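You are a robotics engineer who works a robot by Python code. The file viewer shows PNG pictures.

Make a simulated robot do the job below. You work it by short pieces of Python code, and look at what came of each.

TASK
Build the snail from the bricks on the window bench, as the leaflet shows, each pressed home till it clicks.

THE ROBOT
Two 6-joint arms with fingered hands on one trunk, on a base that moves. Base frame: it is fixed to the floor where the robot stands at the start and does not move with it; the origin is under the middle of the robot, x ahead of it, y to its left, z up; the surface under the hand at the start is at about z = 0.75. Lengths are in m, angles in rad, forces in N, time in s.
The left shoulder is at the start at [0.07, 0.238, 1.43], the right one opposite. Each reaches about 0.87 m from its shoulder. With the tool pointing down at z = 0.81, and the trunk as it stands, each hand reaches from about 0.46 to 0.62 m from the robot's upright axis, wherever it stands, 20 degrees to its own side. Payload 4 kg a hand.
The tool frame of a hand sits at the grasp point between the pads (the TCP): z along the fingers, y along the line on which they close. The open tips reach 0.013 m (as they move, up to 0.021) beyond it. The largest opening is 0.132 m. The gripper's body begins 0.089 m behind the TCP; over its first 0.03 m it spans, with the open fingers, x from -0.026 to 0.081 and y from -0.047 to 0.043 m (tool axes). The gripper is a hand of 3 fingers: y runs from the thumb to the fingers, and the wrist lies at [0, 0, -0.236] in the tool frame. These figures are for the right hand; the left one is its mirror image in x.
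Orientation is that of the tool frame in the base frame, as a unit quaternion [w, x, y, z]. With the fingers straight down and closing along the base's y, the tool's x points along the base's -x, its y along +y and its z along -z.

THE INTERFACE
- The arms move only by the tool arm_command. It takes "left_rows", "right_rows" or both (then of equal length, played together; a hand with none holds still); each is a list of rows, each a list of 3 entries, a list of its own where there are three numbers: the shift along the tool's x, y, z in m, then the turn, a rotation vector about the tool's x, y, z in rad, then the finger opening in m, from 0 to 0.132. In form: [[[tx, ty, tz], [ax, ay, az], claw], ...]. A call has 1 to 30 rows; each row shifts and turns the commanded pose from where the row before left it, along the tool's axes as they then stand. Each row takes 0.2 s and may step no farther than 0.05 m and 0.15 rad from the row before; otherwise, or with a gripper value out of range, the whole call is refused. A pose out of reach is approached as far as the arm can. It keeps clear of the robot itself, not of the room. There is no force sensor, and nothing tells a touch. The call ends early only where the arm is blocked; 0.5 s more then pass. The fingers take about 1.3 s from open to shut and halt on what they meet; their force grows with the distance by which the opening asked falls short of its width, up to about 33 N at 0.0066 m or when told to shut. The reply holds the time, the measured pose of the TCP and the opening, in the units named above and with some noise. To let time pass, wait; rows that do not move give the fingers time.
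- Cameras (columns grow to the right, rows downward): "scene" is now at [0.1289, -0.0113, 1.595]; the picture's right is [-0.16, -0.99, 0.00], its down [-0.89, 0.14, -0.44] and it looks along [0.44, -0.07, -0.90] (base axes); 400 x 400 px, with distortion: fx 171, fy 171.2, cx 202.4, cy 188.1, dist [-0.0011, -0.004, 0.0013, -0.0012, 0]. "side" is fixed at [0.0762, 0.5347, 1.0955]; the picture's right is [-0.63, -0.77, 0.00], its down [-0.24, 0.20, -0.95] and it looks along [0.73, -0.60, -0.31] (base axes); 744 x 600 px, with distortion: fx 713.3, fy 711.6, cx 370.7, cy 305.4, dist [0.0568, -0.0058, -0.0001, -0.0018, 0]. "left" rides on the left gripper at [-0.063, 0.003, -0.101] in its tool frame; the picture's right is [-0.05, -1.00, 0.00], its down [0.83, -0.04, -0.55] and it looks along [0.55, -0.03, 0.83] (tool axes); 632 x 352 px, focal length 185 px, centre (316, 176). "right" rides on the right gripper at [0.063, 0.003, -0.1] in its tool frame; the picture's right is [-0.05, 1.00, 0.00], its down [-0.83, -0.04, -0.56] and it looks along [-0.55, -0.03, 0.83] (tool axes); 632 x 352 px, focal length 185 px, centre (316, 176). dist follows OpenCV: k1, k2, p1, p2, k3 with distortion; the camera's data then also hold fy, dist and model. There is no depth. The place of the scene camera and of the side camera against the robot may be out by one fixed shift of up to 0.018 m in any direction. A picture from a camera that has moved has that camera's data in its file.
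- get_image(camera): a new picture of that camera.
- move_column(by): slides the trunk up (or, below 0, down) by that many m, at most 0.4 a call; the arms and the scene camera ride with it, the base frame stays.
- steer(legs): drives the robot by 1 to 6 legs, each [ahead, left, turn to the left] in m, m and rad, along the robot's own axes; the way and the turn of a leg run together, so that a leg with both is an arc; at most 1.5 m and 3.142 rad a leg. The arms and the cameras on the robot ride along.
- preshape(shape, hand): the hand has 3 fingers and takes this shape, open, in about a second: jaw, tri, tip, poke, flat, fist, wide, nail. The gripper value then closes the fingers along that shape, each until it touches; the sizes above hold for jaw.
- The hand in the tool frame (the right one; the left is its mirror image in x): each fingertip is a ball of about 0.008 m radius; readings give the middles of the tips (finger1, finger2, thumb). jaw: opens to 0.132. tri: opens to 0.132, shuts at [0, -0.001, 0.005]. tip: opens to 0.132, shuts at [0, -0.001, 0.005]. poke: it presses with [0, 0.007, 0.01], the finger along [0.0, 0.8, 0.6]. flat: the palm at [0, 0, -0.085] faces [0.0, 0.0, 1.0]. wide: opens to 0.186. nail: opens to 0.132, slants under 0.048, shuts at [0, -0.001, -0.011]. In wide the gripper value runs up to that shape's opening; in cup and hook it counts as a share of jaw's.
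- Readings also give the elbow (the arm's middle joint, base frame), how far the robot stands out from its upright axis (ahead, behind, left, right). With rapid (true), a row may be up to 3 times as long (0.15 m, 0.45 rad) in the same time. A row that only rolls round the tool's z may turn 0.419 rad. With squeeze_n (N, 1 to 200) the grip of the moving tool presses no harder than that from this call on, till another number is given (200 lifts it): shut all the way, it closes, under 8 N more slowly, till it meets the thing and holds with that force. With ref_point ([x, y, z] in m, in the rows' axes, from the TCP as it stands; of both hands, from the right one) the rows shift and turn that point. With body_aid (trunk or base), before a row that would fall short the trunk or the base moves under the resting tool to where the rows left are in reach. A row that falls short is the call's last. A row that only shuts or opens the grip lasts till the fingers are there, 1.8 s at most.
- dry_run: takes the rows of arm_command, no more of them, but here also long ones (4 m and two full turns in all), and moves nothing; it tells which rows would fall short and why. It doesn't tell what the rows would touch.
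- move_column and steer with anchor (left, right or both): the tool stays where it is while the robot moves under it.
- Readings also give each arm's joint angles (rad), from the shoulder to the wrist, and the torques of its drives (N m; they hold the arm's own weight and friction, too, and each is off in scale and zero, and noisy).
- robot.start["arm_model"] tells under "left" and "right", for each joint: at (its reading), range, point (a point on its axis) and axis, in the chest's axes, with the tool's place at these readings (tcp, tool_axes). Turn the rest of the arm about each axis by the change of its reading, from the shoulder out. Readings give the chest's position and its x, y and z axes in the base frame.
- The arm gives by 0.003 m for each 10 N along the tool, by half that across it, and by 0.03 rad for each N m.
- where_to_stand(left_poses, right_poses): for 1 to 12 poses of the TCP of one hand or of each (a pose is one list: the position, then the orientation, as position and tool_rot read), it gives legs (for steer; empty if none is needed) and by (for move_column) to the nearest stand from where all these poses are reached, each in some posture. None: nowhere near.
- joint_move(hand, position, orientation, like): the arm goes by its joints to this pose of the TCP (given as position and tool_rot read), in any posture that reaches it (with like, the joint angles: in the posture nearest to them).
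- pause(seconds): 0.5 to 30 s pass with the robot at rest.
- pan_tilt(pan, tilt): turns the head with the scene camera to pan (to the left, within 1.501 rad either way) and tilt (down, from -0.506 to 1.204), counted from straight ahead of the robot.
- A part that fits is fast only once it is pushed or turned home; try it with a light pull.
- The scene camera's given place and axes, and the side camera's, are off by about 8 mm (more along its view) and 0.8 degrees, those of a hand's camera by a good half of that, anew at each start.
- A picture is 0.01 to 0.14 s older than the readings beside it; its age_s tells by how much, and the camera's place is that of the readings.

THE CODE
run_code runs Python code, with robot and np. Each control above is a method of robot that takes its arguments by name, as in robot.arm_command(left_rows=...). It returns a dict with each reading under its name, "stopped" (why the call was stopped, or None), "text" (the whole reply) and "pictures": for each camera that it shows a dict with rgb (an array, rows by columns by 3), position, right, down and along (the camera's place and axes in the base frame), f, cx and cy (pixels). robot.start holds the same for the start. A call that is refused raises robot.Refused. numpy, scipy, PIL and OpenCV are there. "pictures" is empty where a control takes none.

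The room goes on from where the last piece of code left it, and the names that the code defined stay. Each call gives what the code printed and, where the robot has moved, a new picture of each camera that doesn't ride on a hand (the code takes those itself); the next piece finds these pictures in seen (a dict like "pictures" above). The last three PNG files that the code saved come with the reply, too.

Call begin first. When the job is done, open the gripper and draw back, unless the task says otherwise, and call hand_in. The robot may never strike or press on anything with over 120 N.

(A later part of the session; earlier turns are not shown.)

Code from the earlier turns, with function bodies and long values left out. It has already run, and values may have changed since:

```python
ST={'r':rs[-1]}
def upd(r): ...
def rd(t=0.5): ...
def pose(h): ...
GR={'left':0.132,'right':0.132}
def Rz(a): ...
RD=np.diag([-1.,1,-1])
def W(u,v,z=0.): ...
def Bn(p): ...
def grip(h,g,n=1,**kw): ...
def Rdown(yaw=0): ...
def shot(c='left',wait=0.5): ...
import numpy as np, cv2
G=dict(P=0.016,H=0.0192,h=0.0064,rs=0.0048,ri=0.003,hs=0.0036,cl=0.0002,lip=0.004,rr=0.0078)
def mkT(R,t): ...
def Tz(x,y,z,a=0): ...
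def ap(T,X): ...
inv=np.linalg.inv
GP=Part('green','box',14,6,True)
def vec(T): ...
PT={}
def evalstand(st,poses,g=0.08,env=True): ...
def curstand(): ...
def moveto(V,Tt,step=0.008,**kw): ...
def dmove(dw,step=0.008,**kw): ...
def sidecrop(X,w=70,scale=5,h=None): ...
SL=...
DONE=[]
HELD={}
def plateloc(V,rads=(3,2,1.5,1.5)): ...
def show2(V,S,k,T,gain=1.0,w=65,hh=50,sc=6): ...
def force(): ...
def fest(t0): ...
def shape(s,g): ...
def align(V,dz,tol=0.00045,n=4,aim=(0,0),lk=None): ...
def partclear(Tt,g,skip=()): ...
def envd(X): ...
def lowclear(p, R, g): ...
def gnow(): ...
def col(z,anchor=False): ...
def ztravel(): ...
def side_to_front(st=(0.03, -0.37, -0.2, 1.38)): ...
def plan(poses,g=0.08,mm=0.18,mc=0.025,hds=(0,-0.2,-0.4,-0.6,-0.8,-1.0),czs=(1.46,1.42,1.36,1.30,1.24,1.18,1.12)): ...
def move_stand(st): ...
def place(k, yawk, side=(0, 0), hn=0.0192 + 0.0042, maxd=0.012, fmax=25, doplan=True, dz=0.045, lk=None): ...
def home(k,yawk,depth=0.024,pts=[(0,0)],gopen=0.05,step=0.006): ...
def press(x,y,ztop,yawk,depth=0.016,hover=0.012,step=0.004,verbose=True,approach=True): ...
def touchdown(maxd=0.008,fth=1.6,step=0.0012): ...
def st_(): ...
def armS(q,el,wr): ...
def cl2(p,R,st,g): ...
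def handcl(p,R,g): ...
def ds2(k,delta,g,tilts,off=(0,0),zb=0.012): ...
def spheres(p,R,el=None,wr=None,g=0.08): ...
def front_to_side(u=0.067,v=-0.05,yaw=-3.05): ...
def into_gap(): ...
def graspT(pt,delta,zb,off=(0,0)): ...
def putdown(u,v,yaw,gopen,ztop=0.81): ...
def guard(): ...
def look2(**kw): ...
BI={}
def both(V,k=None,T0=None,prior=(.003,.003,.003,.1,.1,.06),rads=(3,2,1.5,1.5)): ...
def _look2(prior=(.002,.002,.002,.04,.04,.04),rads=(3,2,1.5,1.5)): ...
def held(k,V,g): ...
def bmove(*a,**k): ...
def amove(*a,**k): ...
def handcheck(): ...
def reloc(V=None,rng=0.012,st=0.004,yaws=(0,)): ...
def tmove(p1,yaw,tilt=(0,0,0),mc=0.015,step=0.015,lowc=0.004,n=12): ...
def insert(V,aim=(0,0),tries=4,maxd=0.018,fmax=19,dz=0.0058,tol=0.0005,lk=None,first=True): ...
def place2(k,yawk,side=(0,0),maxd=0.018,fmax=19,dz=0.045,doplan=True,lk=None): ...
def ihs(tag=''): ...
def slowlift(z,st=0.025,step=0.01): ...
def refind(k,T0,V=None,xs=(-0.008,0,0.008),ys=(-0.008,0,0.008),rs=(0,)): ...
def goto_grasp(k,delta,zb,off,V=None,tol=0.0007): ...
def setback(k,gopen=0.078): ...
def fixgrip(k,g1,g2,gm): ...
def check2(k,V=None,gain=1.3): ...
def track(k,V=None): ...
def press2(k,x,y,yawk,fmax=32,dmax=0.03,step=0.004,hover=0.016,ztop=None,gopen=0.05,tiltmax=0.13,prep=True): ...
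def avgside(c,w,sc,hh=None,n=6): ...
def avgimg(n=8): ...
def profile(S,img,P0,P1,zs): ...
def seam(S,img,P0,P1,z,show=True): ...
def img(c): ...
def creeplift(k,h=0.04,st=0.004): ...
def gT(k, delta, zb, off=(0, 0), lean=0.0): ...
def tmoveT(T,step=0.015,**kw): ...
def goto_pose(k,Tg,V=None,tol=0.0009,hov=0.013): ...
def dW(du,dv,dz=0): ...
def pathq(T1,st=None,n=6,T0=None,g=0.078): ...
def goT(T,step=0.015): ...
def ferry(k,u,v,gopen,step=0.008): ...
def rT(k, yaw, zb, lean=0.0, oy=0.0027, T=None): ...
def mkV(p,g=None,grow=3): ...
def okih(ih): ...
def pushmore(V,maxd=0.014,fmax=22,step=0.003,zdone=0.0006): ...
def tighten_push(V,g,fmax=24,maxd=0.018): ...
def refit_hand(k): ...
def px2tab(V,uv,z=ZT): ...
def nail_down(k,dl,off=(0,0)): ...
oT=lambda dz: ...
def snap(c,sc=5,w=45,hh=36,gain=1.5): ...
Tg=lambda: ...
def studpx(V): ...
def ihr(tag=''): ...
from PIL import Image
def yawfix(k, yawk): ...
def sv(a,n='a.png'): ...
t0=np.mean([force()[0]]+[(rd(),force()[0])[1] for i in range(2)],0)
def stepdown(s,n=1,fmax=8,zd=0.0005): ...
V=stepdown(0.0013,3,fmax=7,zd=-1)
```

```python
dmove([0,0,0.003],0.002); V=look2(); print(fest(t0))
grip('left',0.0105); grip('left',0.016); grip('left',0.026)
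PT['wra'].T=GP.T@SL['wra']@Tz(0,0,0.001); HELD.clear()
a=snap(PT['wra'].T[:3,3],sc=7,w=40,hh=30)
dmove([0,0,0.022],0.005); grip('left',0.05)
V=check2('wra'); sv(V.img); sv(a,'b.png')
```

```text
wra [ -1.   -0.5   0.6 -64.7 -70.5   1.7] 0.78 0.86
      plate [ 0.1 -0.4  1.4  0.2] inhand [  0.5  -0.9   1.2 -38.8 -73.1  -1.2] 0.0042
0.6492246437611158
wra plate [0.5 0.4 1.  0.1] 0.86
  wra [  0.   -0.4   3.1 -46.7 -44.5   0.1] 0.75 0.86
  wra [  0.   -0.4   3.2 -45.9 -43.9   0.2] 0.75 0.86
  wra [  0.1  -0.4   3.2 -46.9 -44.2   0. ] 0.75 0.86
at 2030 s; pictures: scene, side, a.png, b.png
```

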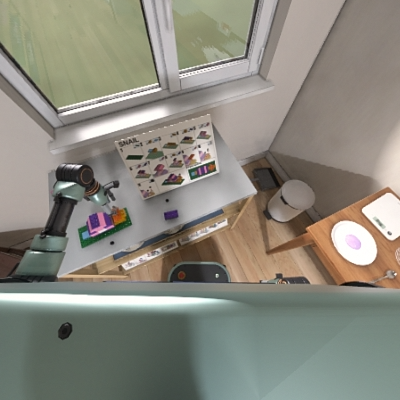

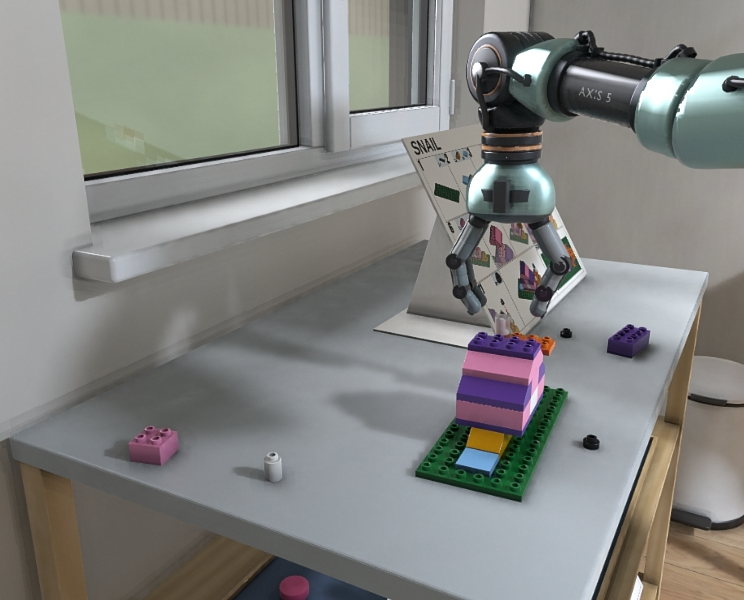

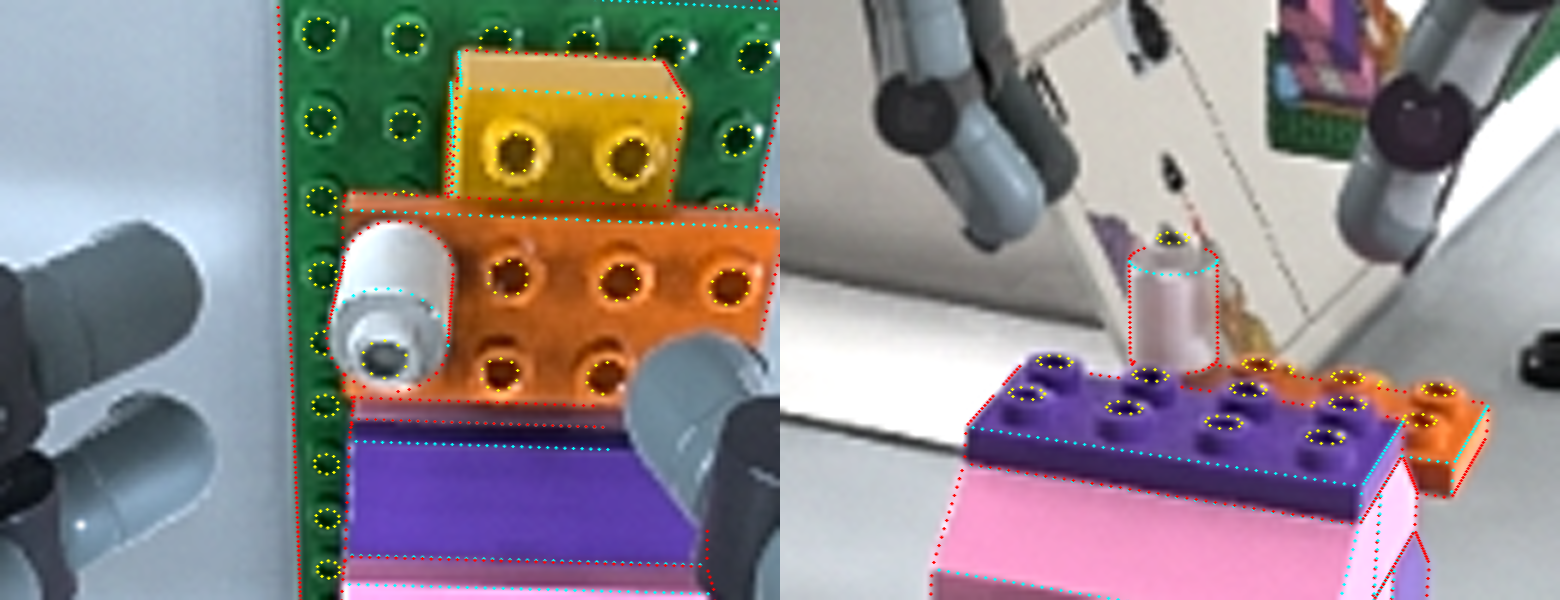

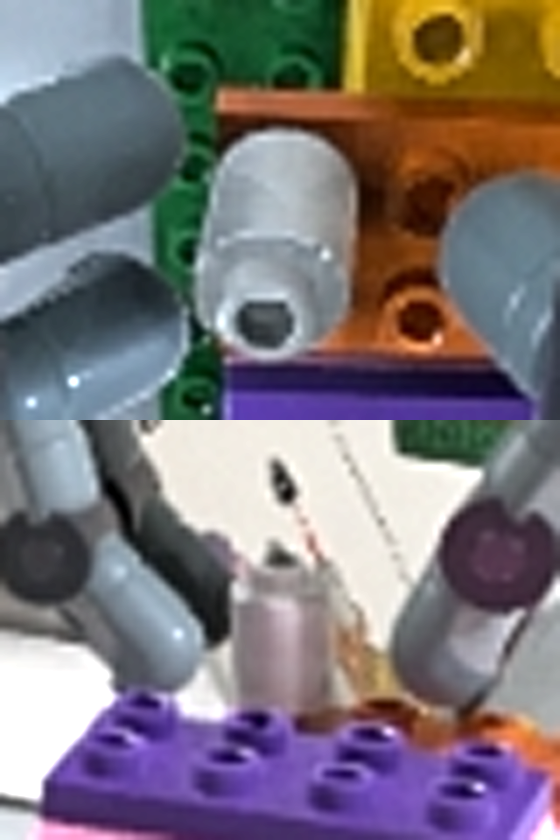

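```python
DONE_pending='wra'
dmove([0,0,0.04],0.008)
r=upd(robot.preshape(shape='poke',hand='left')); print(r['text'][:1500])
p=shot(); sv(cv2.resize(p['rgb'],None,fx=2,fy=2,interpolation=cv2.INTER_CUBIC))
sv(sidecrop(pose('left')[0]+[0,0,0.02],90,5),'b.png')
```

```text
time: 2033.4
left_position: [0.5531, -0.0518, 0.9018]
left_tool_rot: [-0.01, 0.525, 0.851, -0.011]
left_grip_width: 0.0
left_shape: poke
left_fingertips: [[-0.0123, 0.0162, -0.0179], [0.0127, 0.0139, -0.0193], [0.0006, 0.0271, -0.0135]]
left_joint angles: [-0.021, 0.532, 0.0, 1.883, 0.565, -1.843, 0.67]
left_joint torques: [8.17, 6.02, 0.55, 5.06, 0.08, 0.07, 0.06]
left_elbow: [0.2515, -0.0038, 1.0861]
right_position: [0.2326, -0.716, 0.6797]
right_tool_rot: [0.001, 0.022, 1.0, 0.001]
right_grip_width: 0.0201
right_shape: jaw
right_fingertips: [[0.0114, 0.0181, 0.0047], [-0.0123, 0.0183, 0.0047], [0.0003, -0.0191, 0.004]]
right_joint angles: [-0.806, 0.264, 0.0, 1.751, 0.225, -0.935, -1.511]
right_joint torques: [-5.75, 1.25, -1.46, 3.07, 0.03, 0.02, 0.12]
right_elbow: [-0.0051, -0.7161, 1.1277]
trunk travel left (down, up): [-0.808, 0.132]
robot x, y, heading: [0.1356, -0.3975, -0.042]
stands out: [0.473, 0.259, 0.47, 0.379]
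chest position: [0.1411, -0.3979, 1.3618]
chest axes: [[0.9991, -0.0414, -0.0006], [0.0414, 0.9991, -0.0003], [0.0006, 0.0002, 1.0]]
head pan, tilt: [0.002, 1.098]
at 2034 s; pictures: scene, side, a.png, b.png
```

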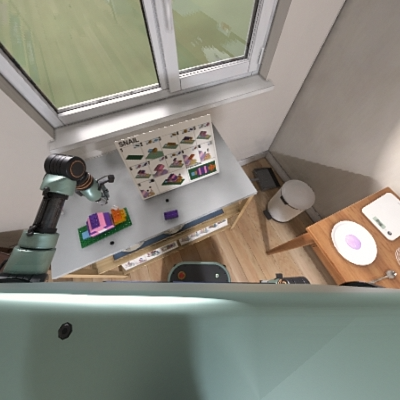

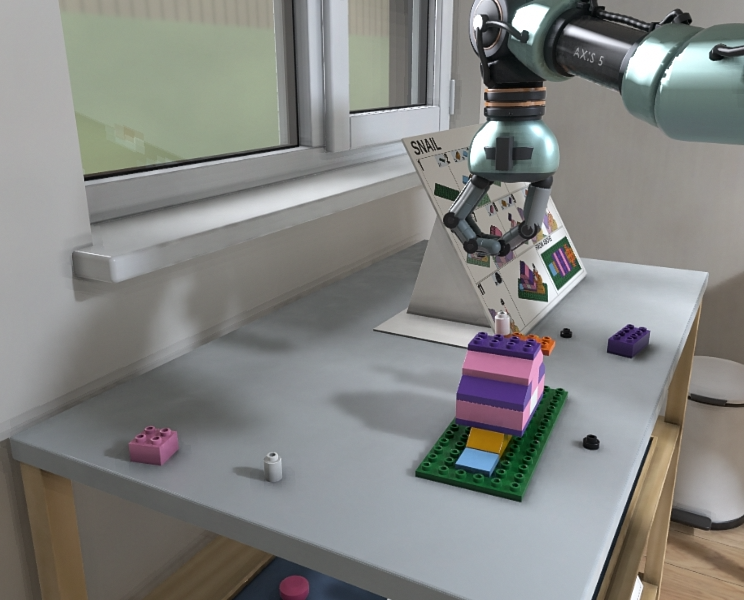

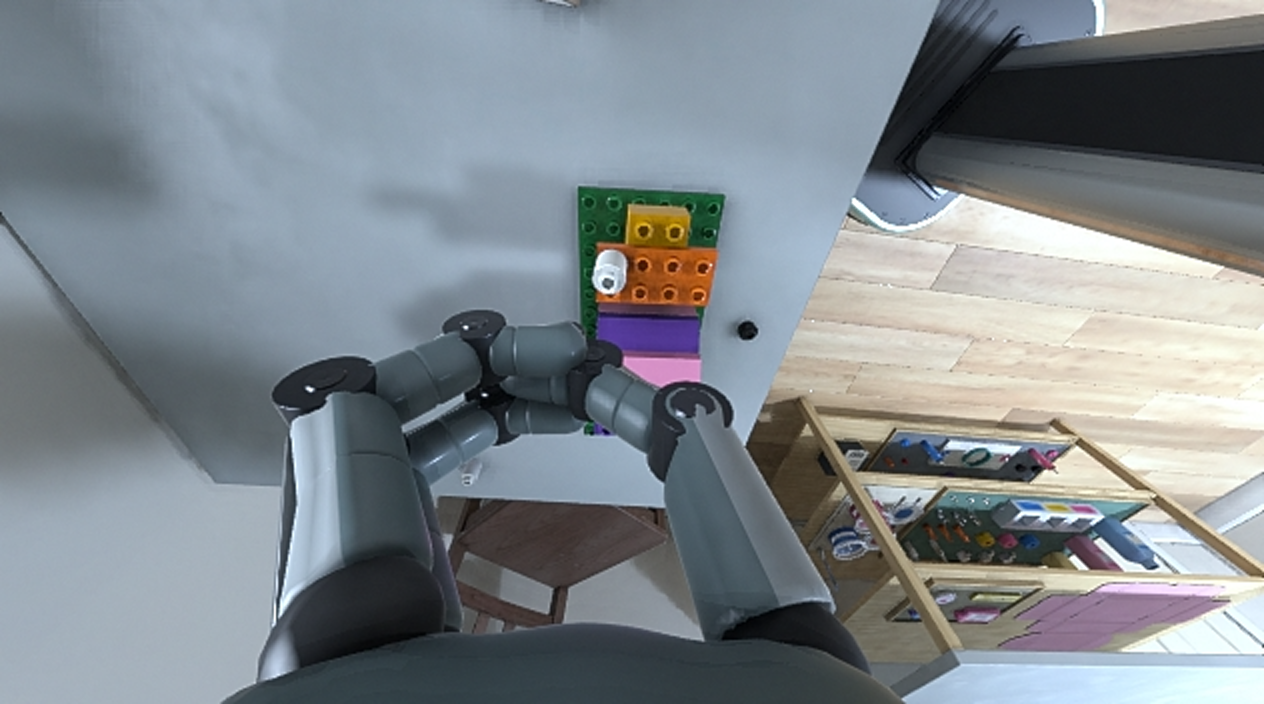

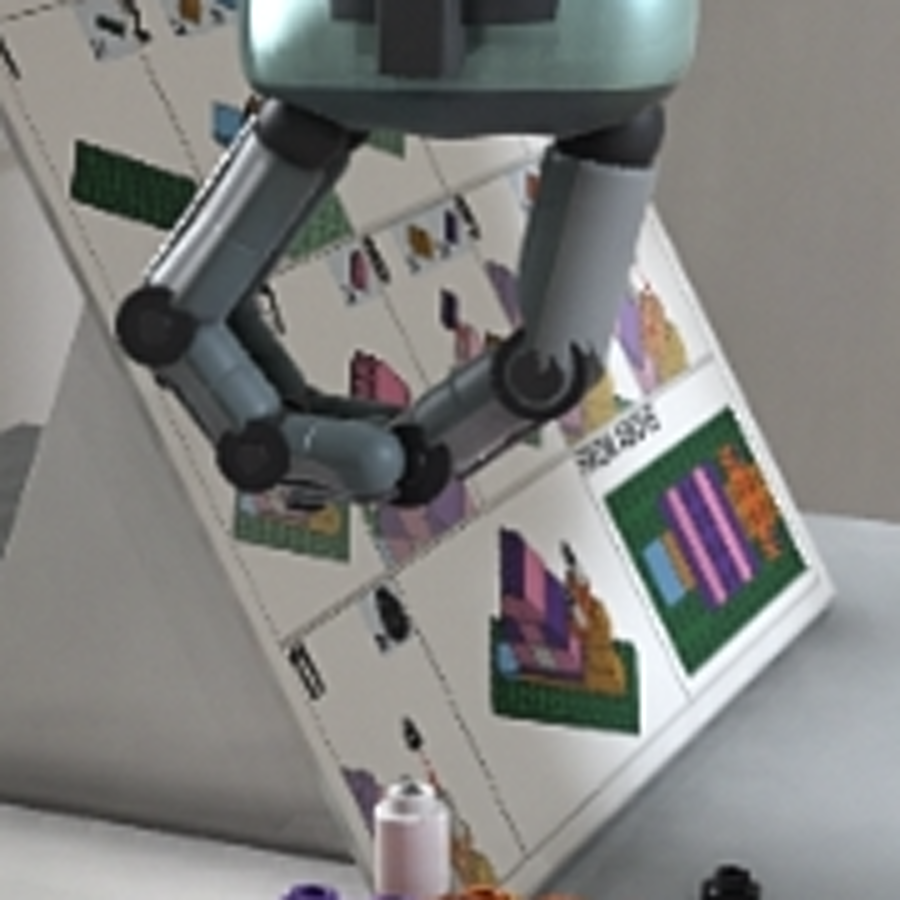

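```python
r=rd(1.0); print(r['left_fingertips'],r['left_grip_width'])
GR['left']=0.132
grip('left',0.132); r=rd(0.5); print(r['left_fingertips'],r['left_grip_width'],r['left_shape'])
sv(sidecrop(pose('left')[0]+[0,0,0.02],90,5),'b.png')
```

```text
[[-0.0124, 0.0159, -0.0199], [0.0122, 0.0153, -0.02], [0.0003, 0.0267, -0.0154]] 0.0
[[-0.0124, 0.0159, -0.0199], [0.0126, 0.0148, -0.0208], [0.0003, 0.0267, -0.0154]] 0.0 poke
at 2036 s; pictures: scene, side, b.png
```

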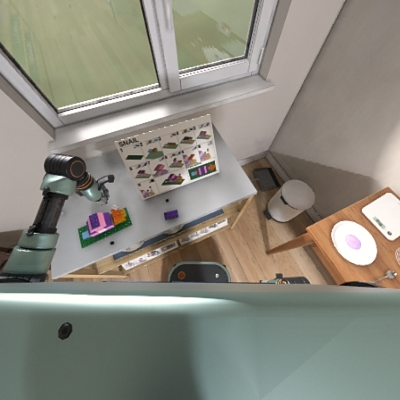

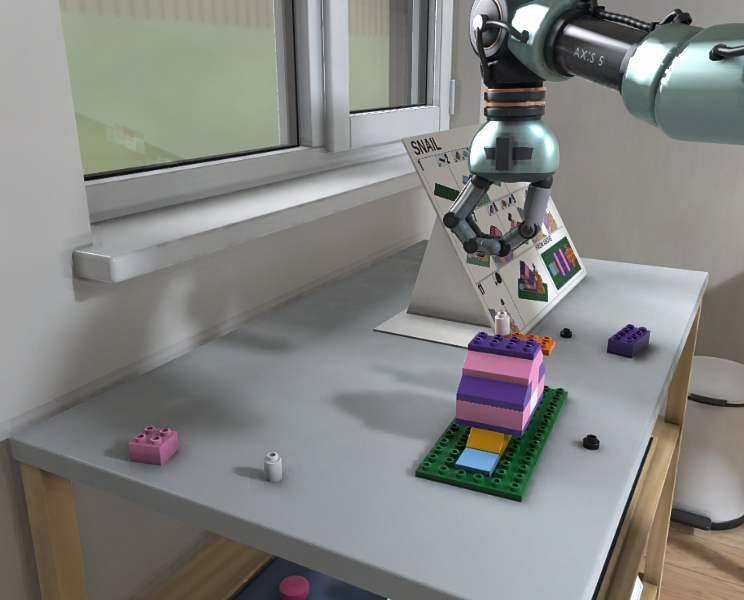

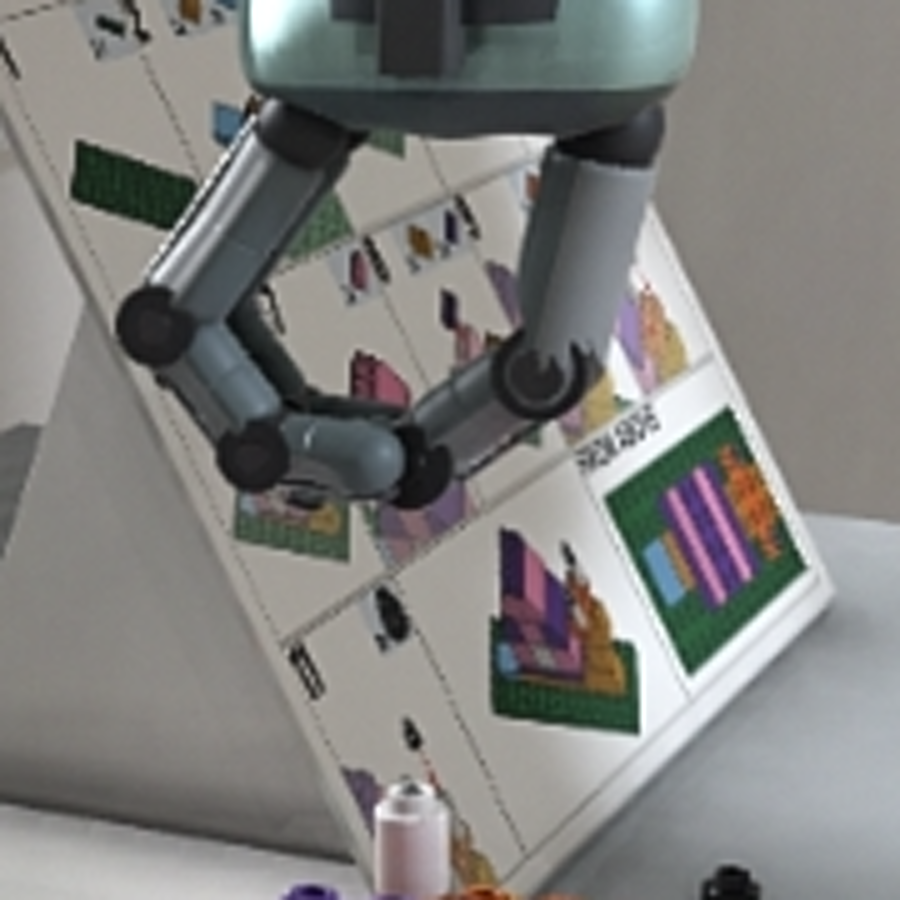

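```python
r=upd(robot.preshape(shape='jaw',hand='left')); r=rd(0.8); print(r['left_fingertips'],r['left_grip_width'],r['left_shape'])
r=upd(robot.preshape(shape='poke',hand='left')); r=rd(0.8); print(r['left_fingertips'],r['left_grip_width'],r['left_shape'])
sv(sidecrop(pose('left')[0]+[0,0,0.02],90,5),'b.png')
```

```text
[[-0.0117, 0.074, 0.0047], [0.0121, 0.074, 0.0054], [0.001, -0.0748, 0.0041]] 0.1318 jaw
[[-0.0112, 0.0161, -0.0202], [0.0109, 0.0176, -0.0199], [-0.0003, 0.026, -0.0161]] 0.0 poke
at 2040 s; pictures: scene, side, b.png
```

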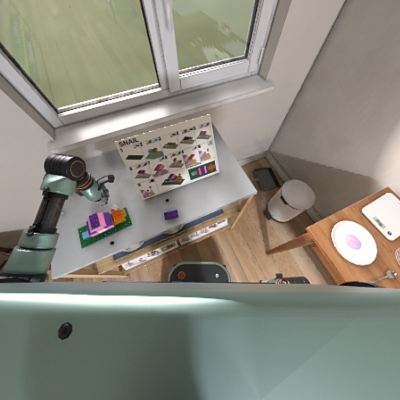

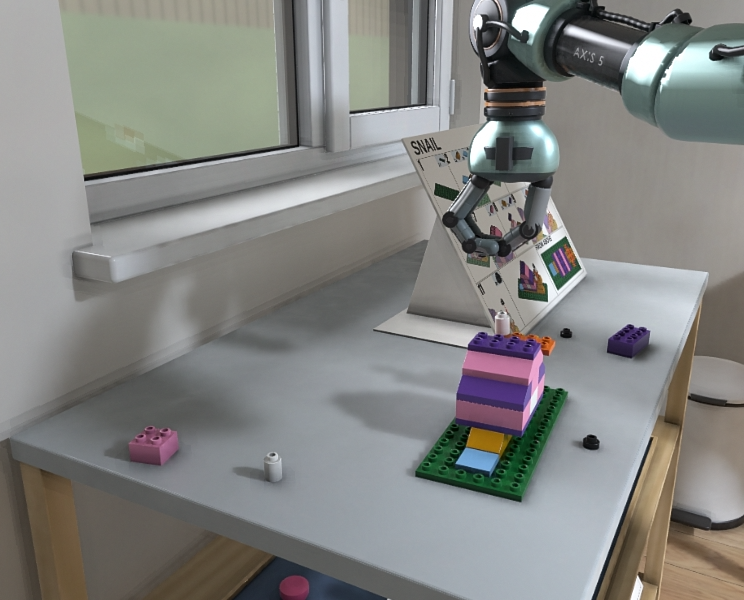

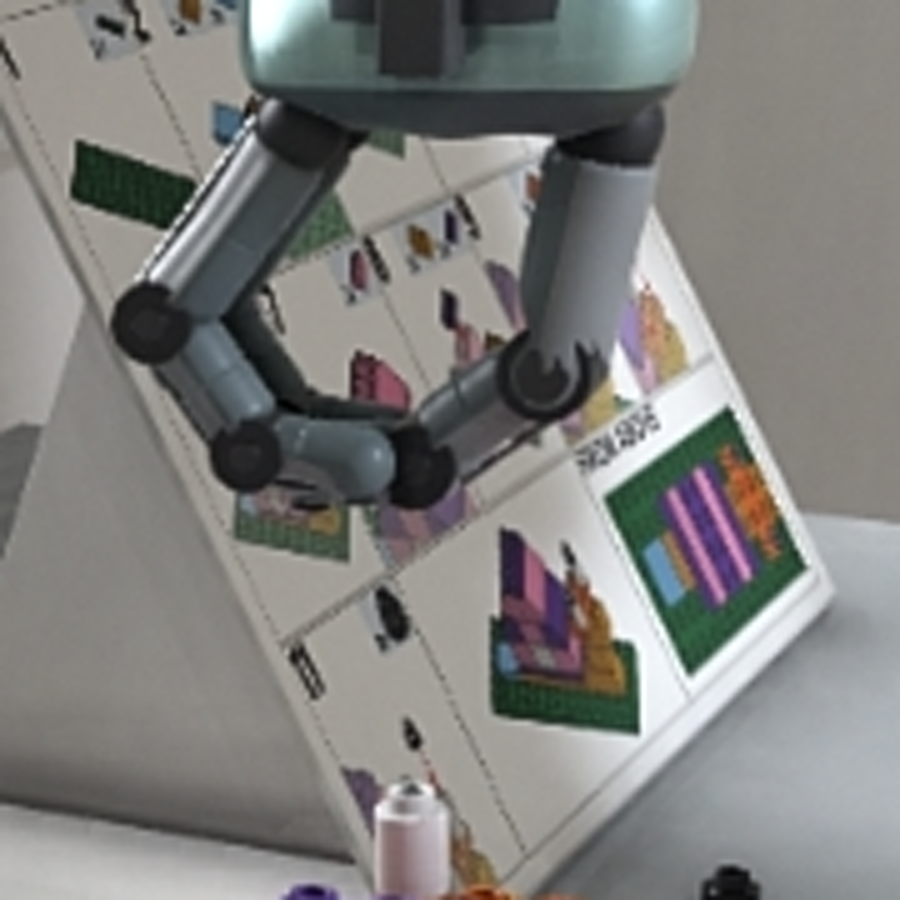

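```python
shape('jaw',0.06)
def tips(n=4): return np.mean([rd()['left_fingertips'] for i in range(n)],0)
TH0=tips()[2]; print(TH0*1000)
def thumbT(c,yawk,Tp=None,tip=None):
    # tool pose with the underside of the thumb's tip at plate point c
    delta=yawk*np.pi/2+np.pi/2
    return (GP.T if Tp is None else Tp)@mkT(Rz(delta)@RD,np.array(c)+[0,0,0.008])@Tz(*(-(TH0 if tip is None else tip)))
def studtop(k): return ap(inv(GP.T)@PT[k].T,np.array([[0,0,PT[k].h+G['hs']]]))[0]
print(G); c=studtop('wra'); print(c*1000)
T=thumbT(c+[0,0,0.015],-1); pathq(T,None,3,g=0.06); print(partclear(thumbT(c-[0,0,0.004],-1),0.06,skip=('wra',)))
tmoveT(T,step=0.01)
V=check2('wra'); c=studtop('wra'); print(c*1000, ap(inv(V.Tp)@V.tool,TH0[None])*1000); sv(V.img)
```

```text
[ -0.4 -38.    3.8]
{'P': 0.016, 'H': 0.0192, 'h': 0.0064, 'rs': 0.0046, 'ri': 0.0028, 'hs': 0.0042, 'cl': 0.00035, 'lip': 0.0071, 'rr': 0.0078}
[86.7994 25.2132 97.864 ]
   [ 0.501 -0.241  0.902] (np.float64(0.187), np.float64(0.16), array([ 0.01,  0.52,  0.  ,  1.85,  0.55, -1.85,  0.65])) 0.113
   [ 0.522 -0.238  0.889] (np.float64(0.166), np.float64(0.21), array([ 0.05,  0.5 ,  0.  ,  1.76,  0.52, -1.8 ,  0.6 ])) 0.103
   [ 0.543 -0.235  0.875] (np.float64(0.156), np.float64(0.26), array([ 0.1 ,  0.48,  0.  ,  1.66,  0.48, -1.75,  0.55])) 0.097
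(0.0181, 'org')
wra plate [ 0.2 -0.1  0.8 -1.8] 0.84
  wra [ -0.2  -0.4   2.7 -47.6 -54.4  -0.1] 0.86 0.86
  wra [ -0.1  -0.4   2.7 -47.5 -55.2   0.1] 0.86 0.86
  wra [ -0.1  -0.4   2.8 -48.5 -55.2   0.4] 0.86 0.86
[86.4043 25.3386 97.2774] [[ 87.3828  24.1081 119.9804]]
at 2047 s; pictures: scene, side, a.png
```

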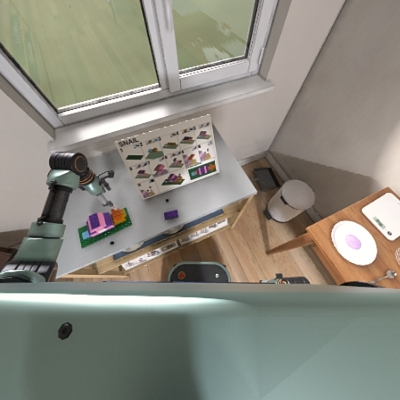

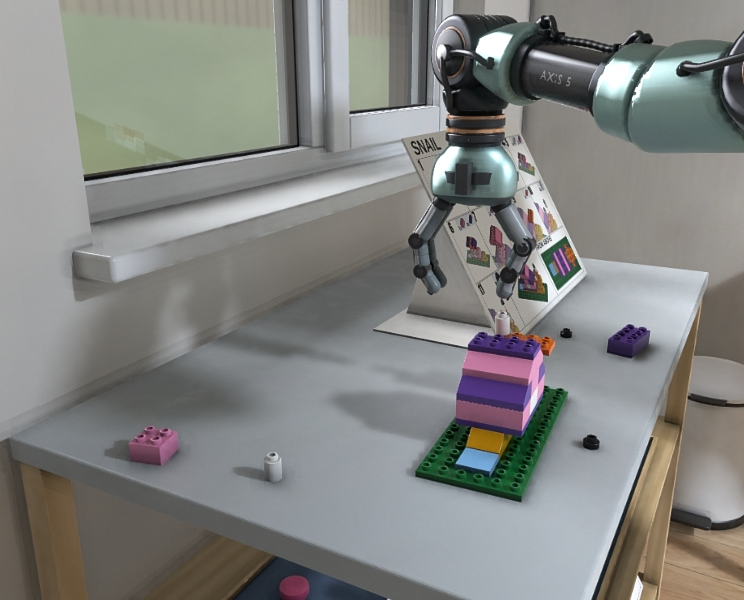

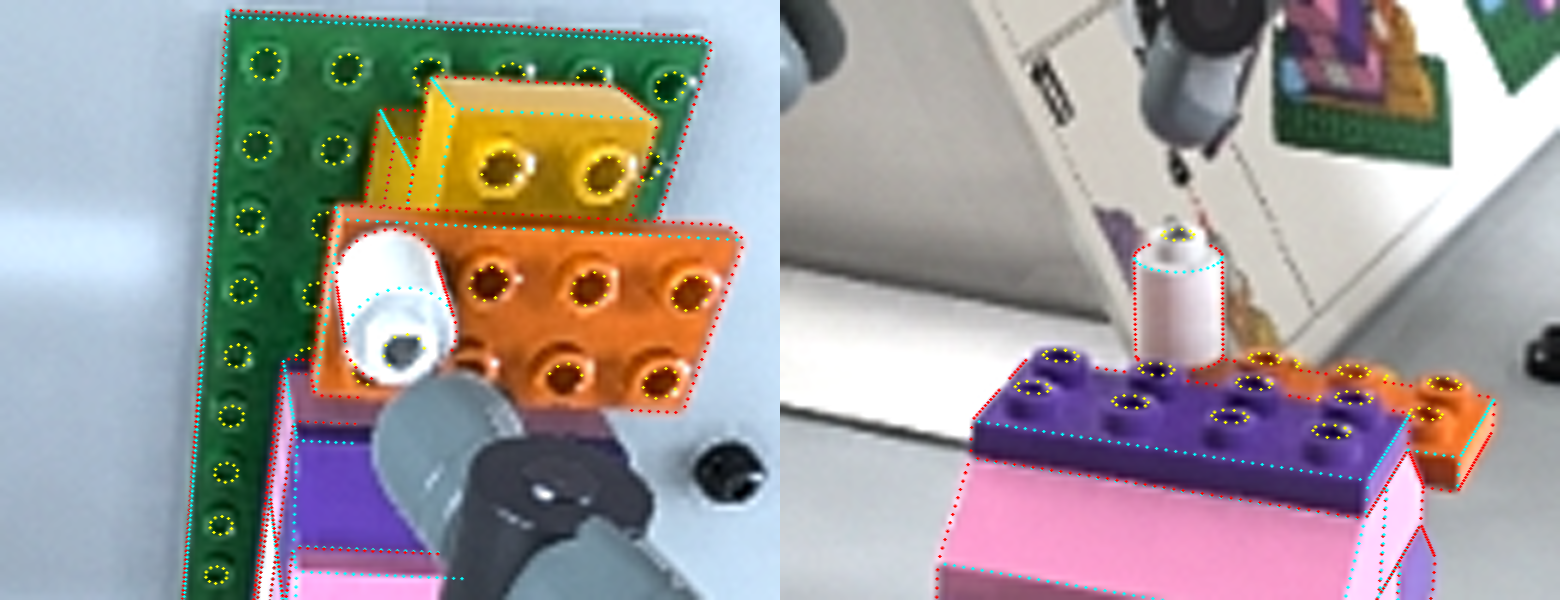

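```python
def tstate(k,tag=''):
    V=track(k); F=fest(t0); tp=np.array(ST['r']['left_fingertips'])[2]; c=ap(inv(V.Tp@SL[k])@V.tool,tp[None])[0]-[0,0,0.008+PT[k].h+G['hs']]
    print(tag,'F %.1f'%F,'thumb',(c*1000).round(1),'tip',(tp*1000).round(1),'part',(V.err*1000).round(1),V.inl,'plate',V.pd[:2].round(1)); V.F=F; V.c=c; return V
c=studtop('wra')+[0.0004,-0.0008,0]
moveto(V,thumbT(c+[0,0,0.005],-1,V.Tp),step=0.004); t0=np.mean([(rd(),force()[0])[1] for i in range(3)],0); V=tstate('wra')
moveto(V,thumbT(c+[0,0,0.0012],-1,V.Tp),step=0.002); V=tstate('wra')
for i in range(4):
    dmove(GP.T[:3,:3]@[0.0002,-0.0002,-0.0015],0.002); V=tstate('wra')
    if V.F>6: break
sv(show2(V,V.S,'wra',PT['wra'].T,1.3,w=40,hh=34,sc=9))
```

```text
F -0.2 thumb [-2.   1.1  7.2] tip [ -0.4 -38.    3.8] part [ -0.1  -0.4   2.9 -55.3 -59.5   0.1] 0.78 plate [0.1 0.4]
 F 0.5 thumb [-0.7  1.2  5.3] tip [ -0.4 -38.    3.8] part [  0.1  -0.4   3.  -48.5 -90.4   1.4] 0.87 plate [ 0.3 -0.8]
 F -0.1 thumb [-0.2  0.5  3.5] tip [ -0.4 -38.    3.8] part [  0.2  -0.4   3.  -54.9 -90.6   1.6] 0.87 plate [-0.6  0.5]
 F 0.2 thumb [-0.8  0.4  1.8] tip [ -0.2 -38.5   3.9] part [ -0.   -0.3   3.1 -44.8 -76.    1.4] 0.88 plate [-0.1 -0.7]
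 F 1.4 thumb [-0.3 -0.4  0.8] tip [ -0.2 -38.5   3.9] part [  0.2  -0.4   3.1 -43.9 -65.9   1.6] 0.84 plate [-0.5  0.4]
 F 2.2 thumb [-0.3 -1.1 -0.3] tip [ -0.2 -38.5   3.9] part [  0.1  -0.4   2.2   8.5 -49.    0.2] 0.83 plate [ 0.3 -0.1]
at 2056 s; pictures: scene, side, a.png
```

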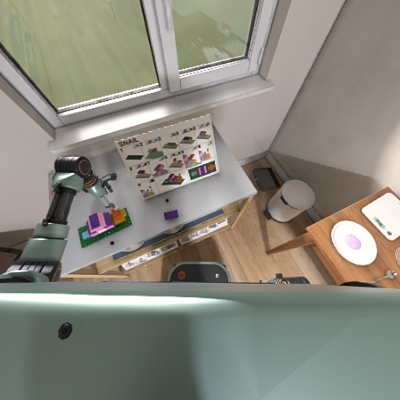

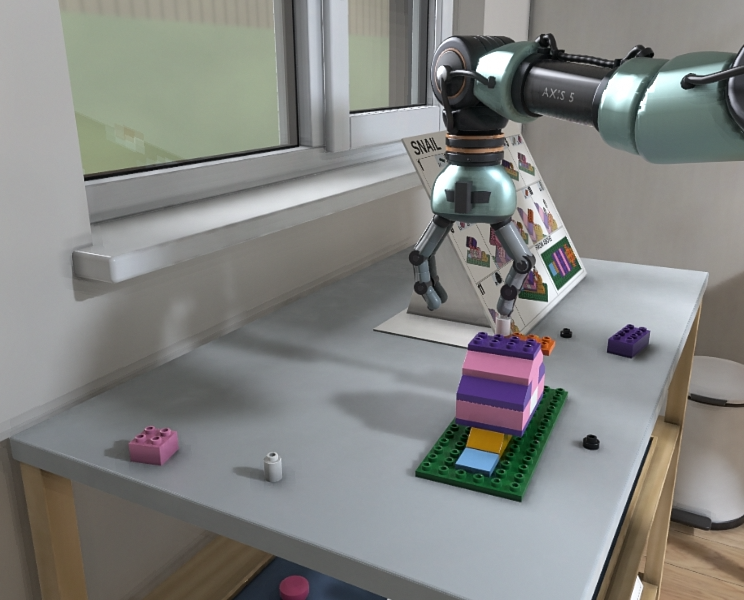

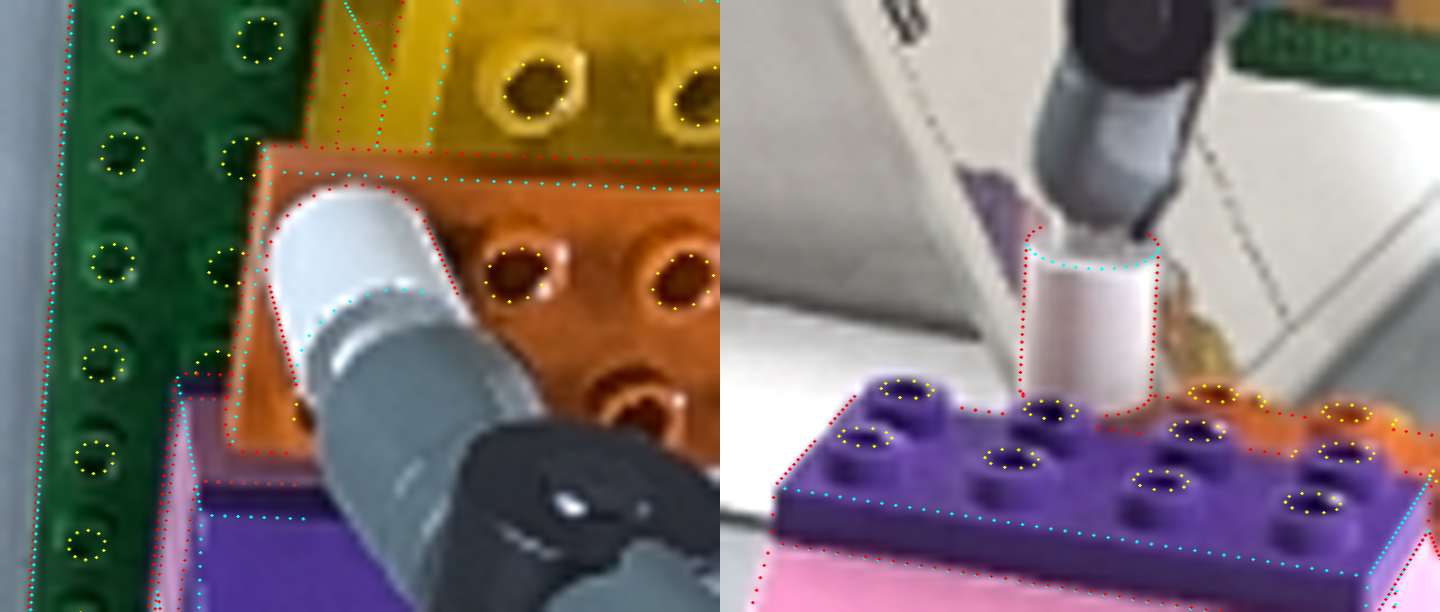

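```python
for i in range(6):
    dmove(GP.T[:3,:3]@[0.0002 if i<2 else 0,0.0001,-0.0018],0.002); V=tstate('wra')
    if V.F>11: break
sv(show2(V,V.S,'wra',PT['wra'].T,1.3,w=40,hh=34,sc=9))
```

```text
F 1.9 thumb [ 0.1 -0.7 -1.6] tip [ -0.2 -38.5   3.9] part [  0.   -0.4   0.5   2.8 -42.8   0.4] 0.87 plate [-0.3 -0.3]
 F 5.4 thumb [ 0.6 -1.  -2.3] tip [ -0.2 -38.5   3.9] part [  0.3  -0.3   0.4  -3.7 -41.    0.5] 0.85 plate [0.5 0.4]
 F 7.0 thumb [ 0.5 -0.6 -2.6] tip [ -0.2 -38.5   3.9] part [  0.1  -0.3   0.6  -7.5 -24.4   0.5] 0.81 plate [ 0.1 -0. ]
 F 8.8 thumb [ 0.5 -0.3 -3.2] tip [ -0.2 -38.5   3.9] part [  0.3  -0.    0.7  -8.9 -17.7   0.2] 0.84 plate [0.1 0.7]
 F 13.2 thumb [ 0.1 -0.9 -4.5] tip [  0.4 -38.7   5.6] part [  0.2   0.    0.3  -4.9 -24.8   0.2] 0.8 plate [-0.4  0.2]
at 2061 s; pictures: scene, side, a.png
```

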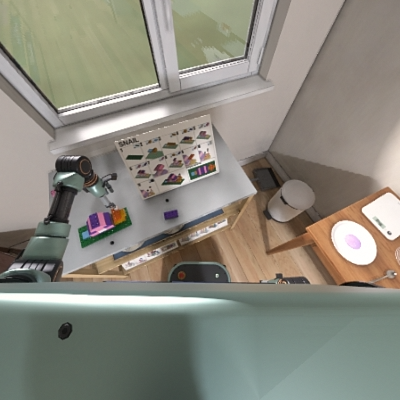

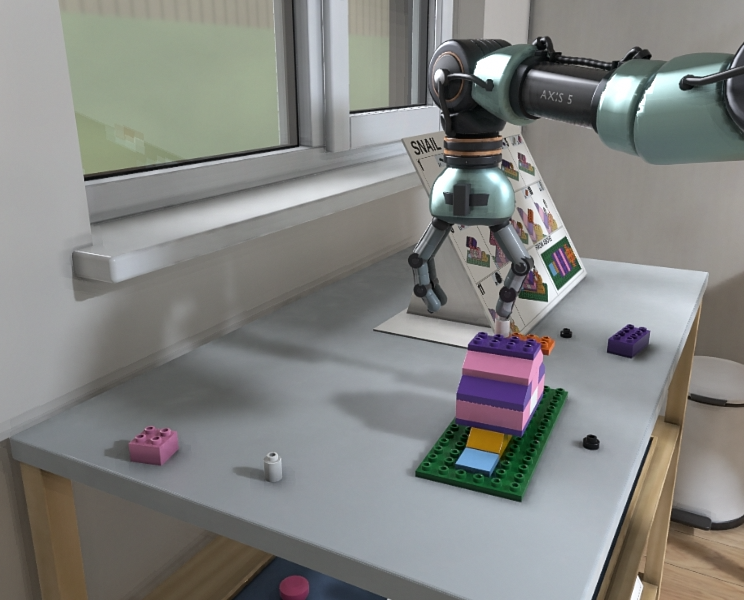

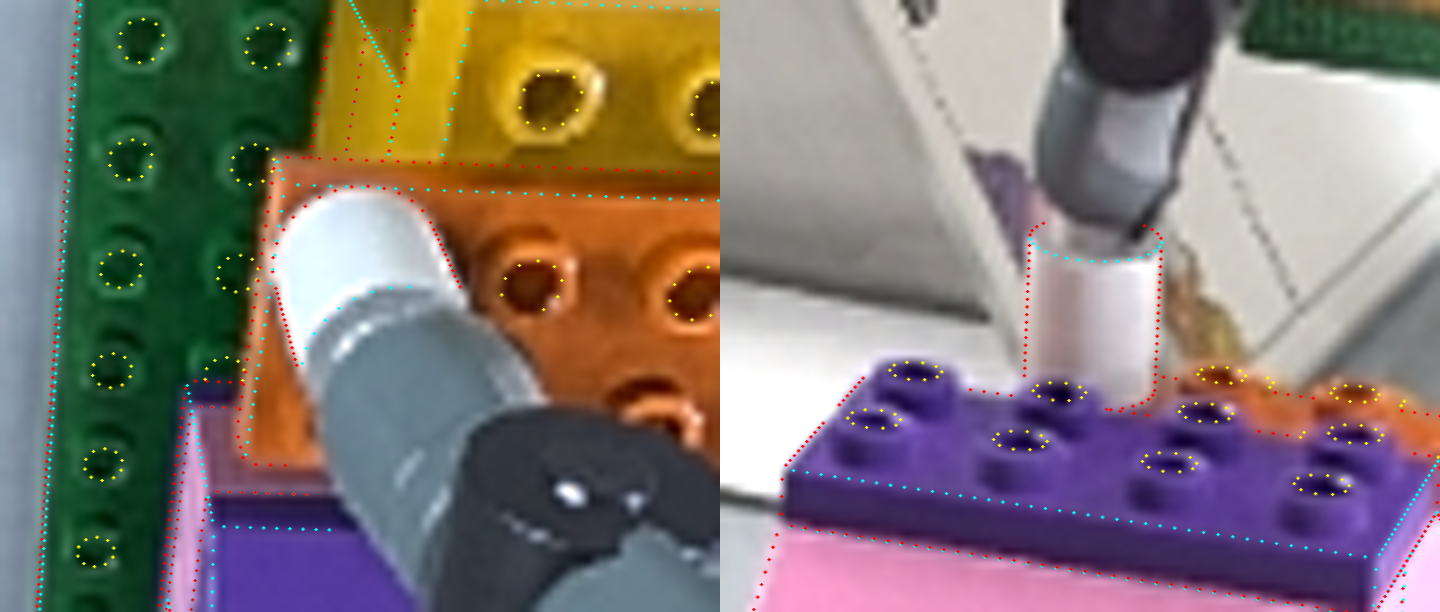

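```python
dmove([0,0,0.010],0.003); dmove([0,0,0.016],0.006); dmove(dW(-0.03,0,0),0.008)
DONE.append('wra'); V=check2('wra'); sv(V.img); V=check2('org'); V=check2('y3')
```

```text
wra plate [ 0.1 -0.8  1.1  0.8] 0.88
  wra [  0.2  -0.2  -0.3 -12.9 -12.7   0. ] 0.79 0.85
  wra [  0.2  -0.2  -0.3 -12.4 -12.7   0.2] 0.78 0.85
  wra [  0.5  -0.2   1.4 -15.2  13.9  -0. ] 0.67 0.85
org plate [ 0.   0.1  1.2 -1.3] 0.87
  org [ 0.2  0.3  0.3  6.4  0.7 -5.4] 0.85 0.85
  org [ 0.2  0.3  0.4  6.6  1.8 -5.6] 0.85 0.86
  org [ 0.2  0.3  0.4  6.8  1.4 -5.7] 0.85 0.86
y3 plate [-0.  -0.1  1.1  1.1] 0.86
  y3 [  0.1  -0.3  -0.1   4.6 -10.8   4.6] 0.89 0.85
  y3 [ 0.1 -0.2  0.3  4.  -9.1  3.6] 0.85 0.85
  y3 [ 0.2 -0.2  0.8  0.8 -6.5  6.2] 0.83 0.85
at 2066 s; pictures: scene, side, a.png
```

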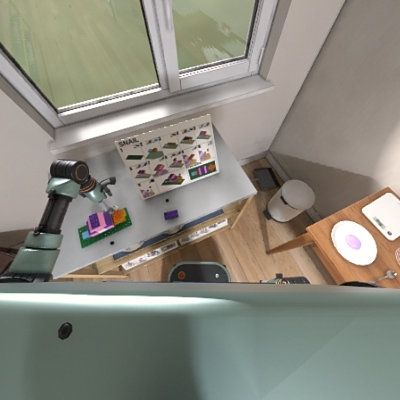

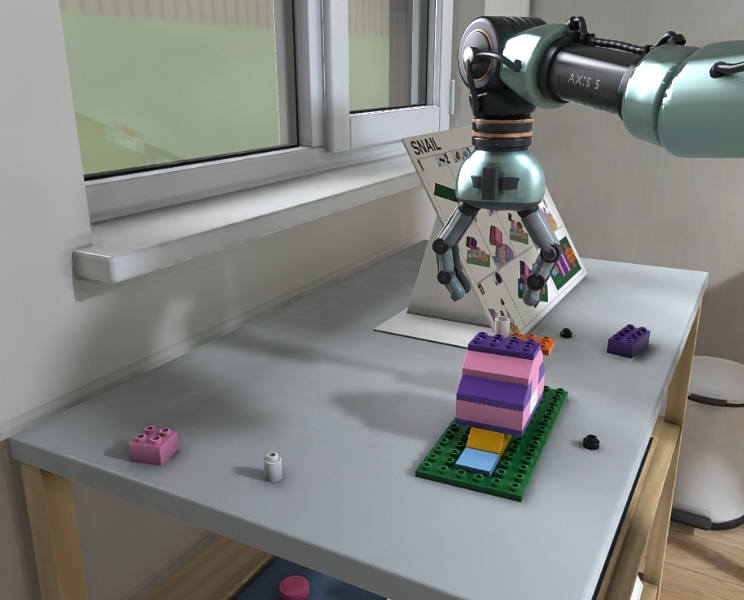

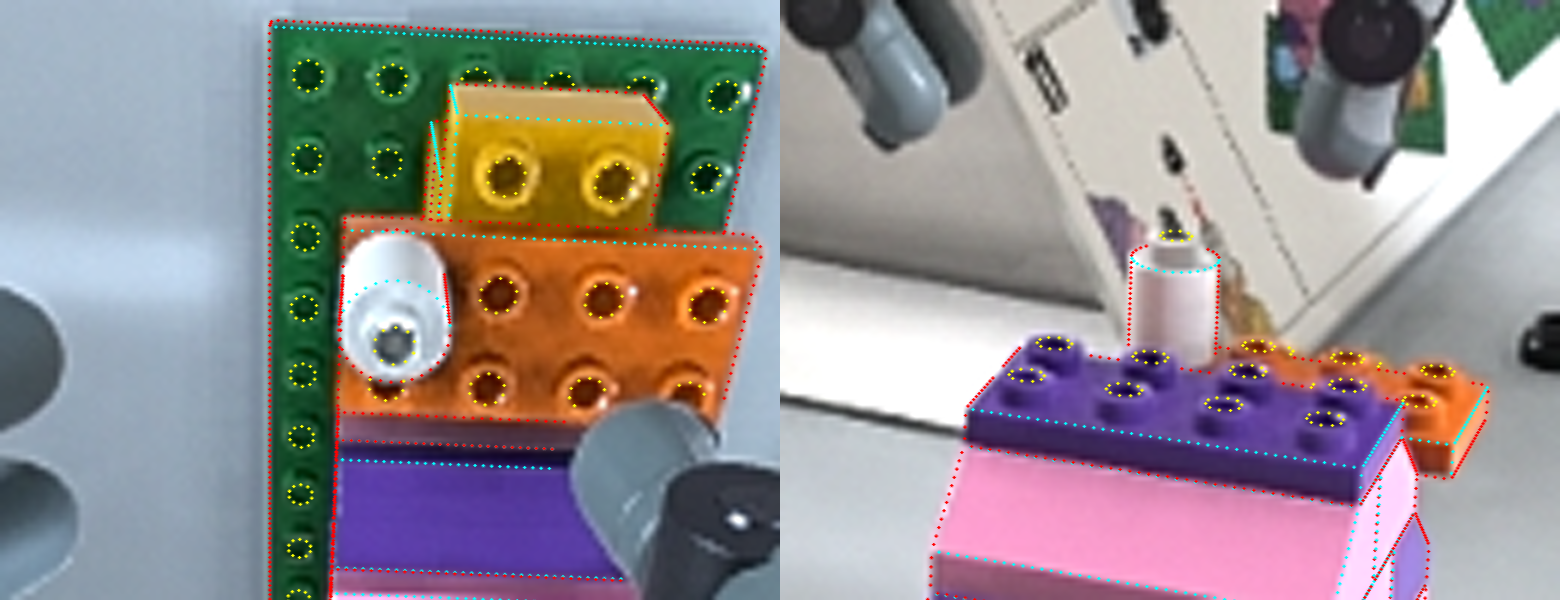

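```python
Tg=rT('wrb',-1.47,0.0118,oy=0.0028); Ts=GP.T@SL['wrb']@inv(inv(Tg)@PT['wrb'].T)
P1=[(Tg[:3,3]+[0,0,dz],Tg[:3,:3],-1.47) for dz in (0,0.05,0.11)]
c=(GP.T@SL['wrb'])[:3,3]; P2=[(c+[0,0,dz],Rdown(-1.47),-1.47) for dz in (0.015,0.06)]
print(evalstand(curstand(),P1,0.04)[:2], evalstand(curstand(),P2,0.04)[:2])
print(plan(P1+P2,0.04))
print(plan(P1,0.04))
```

```text
(-1, -1) (np.float64(0.22866201577663414), np.float64(0.11610456999938094))
(array([ 0.0306, -0.42  , -0.397 ,  1.3622]), np.float64(0.23447800668182642), np.float64(0.11610456999938094))
(array([ 0.0306, -0.42  , -0.397 ,  1.3622]), np.float64(0.23447800668182642), np.float64(0.1856715572680066))
at 2066 s; pictures: none, as the robot has not moved
```

```python
dmove([0,0,0.903-pose('left')[0][2]],0.01); grip('left',0.032)
move_stand([0.028,-0.42,-0.397,1.362]); print(curstand())
V=mkV(shot()); Tp,info=plateloc(V,(8,6,4,3,2,1.5,1.5)); print((vec(inv(GP.T)@Tp)*1000).round(1),info['inl'])
```

```text
base [ 0.0292 -0.424  -0.397 ]
stand [ 0.0292 -0.424  -0.397   1.3612] tcp [ 0.5526 -0.237   0.9008]
[ 0.0292 -0.424  -0.397   1.3612]
[ 0.7  1.   0.8 -9.6 -4.5  1.1] 0.82
at 2070 s; pictures: scene, side
```

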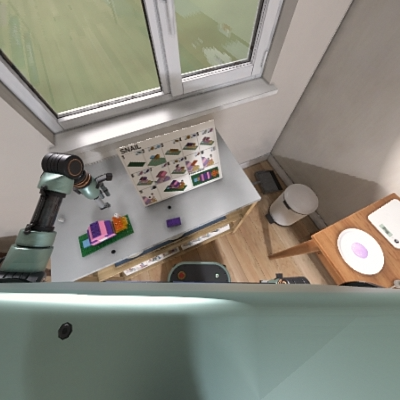

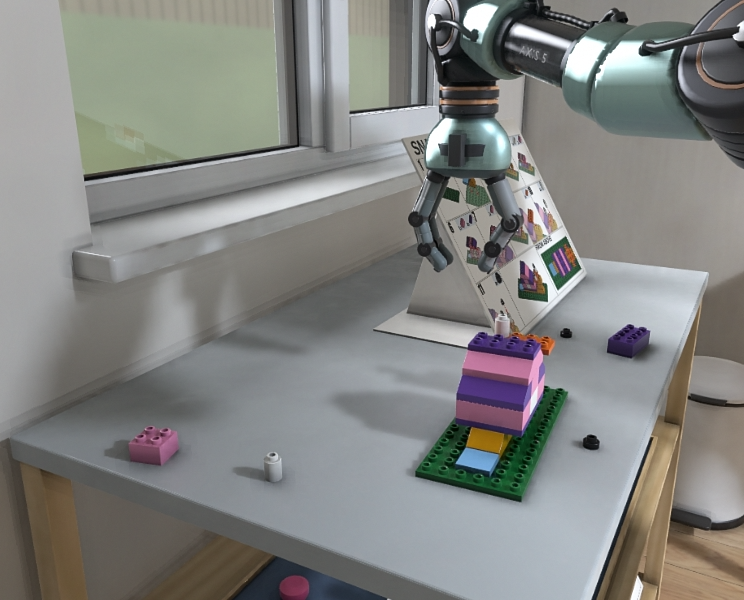

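```python
tmove(W(0.60,-0.10,0.88),-1.47,step=0.02)
Tg=lambda:rT('wrb',-1.47,0.0118,oy=0.0028)
tmoveT(Tz(0,0,0.04)@Tg(),step=0.02)
V=refind('wrb',PT['wrb'].T,xs=(-0.004,0,0.004),ys=(-0.004,0,0.004)); print(Bn(PT['wrb'].T[:3,3]))
V=goto_pose('wrb',Tg,V,hov=0.02)
sv(snap(PT['wrb'].T[:3,3],sc=7))
```

```text
[(0.91, array([-1.,  1.,  0.,  0.,  0., -0.])), (0.9, array([-1.,  1.,  0.,  0.,  0., -0.]))]
wrb moved [ 0.  0.  0.  0.  0. -0.] 105 0.9 0.19
[0.6158 0.0255 0.7508]
wrb moved [-0.  0.  0.  0.  0. -0.] 105 0.9 0.19
wrb moved [-0.   0.8  0.   0.   0.  -0. ] 105 0.85 0.16
wrb moved [ 0.5 -1.9  0.   0.   0.  -0. ] 102 0.88 0.19
  grasp err [-0.1  0.2 -0.9  3.2  4.  -6. ]
at 2079 s; pictures: scene, side, a.png
```

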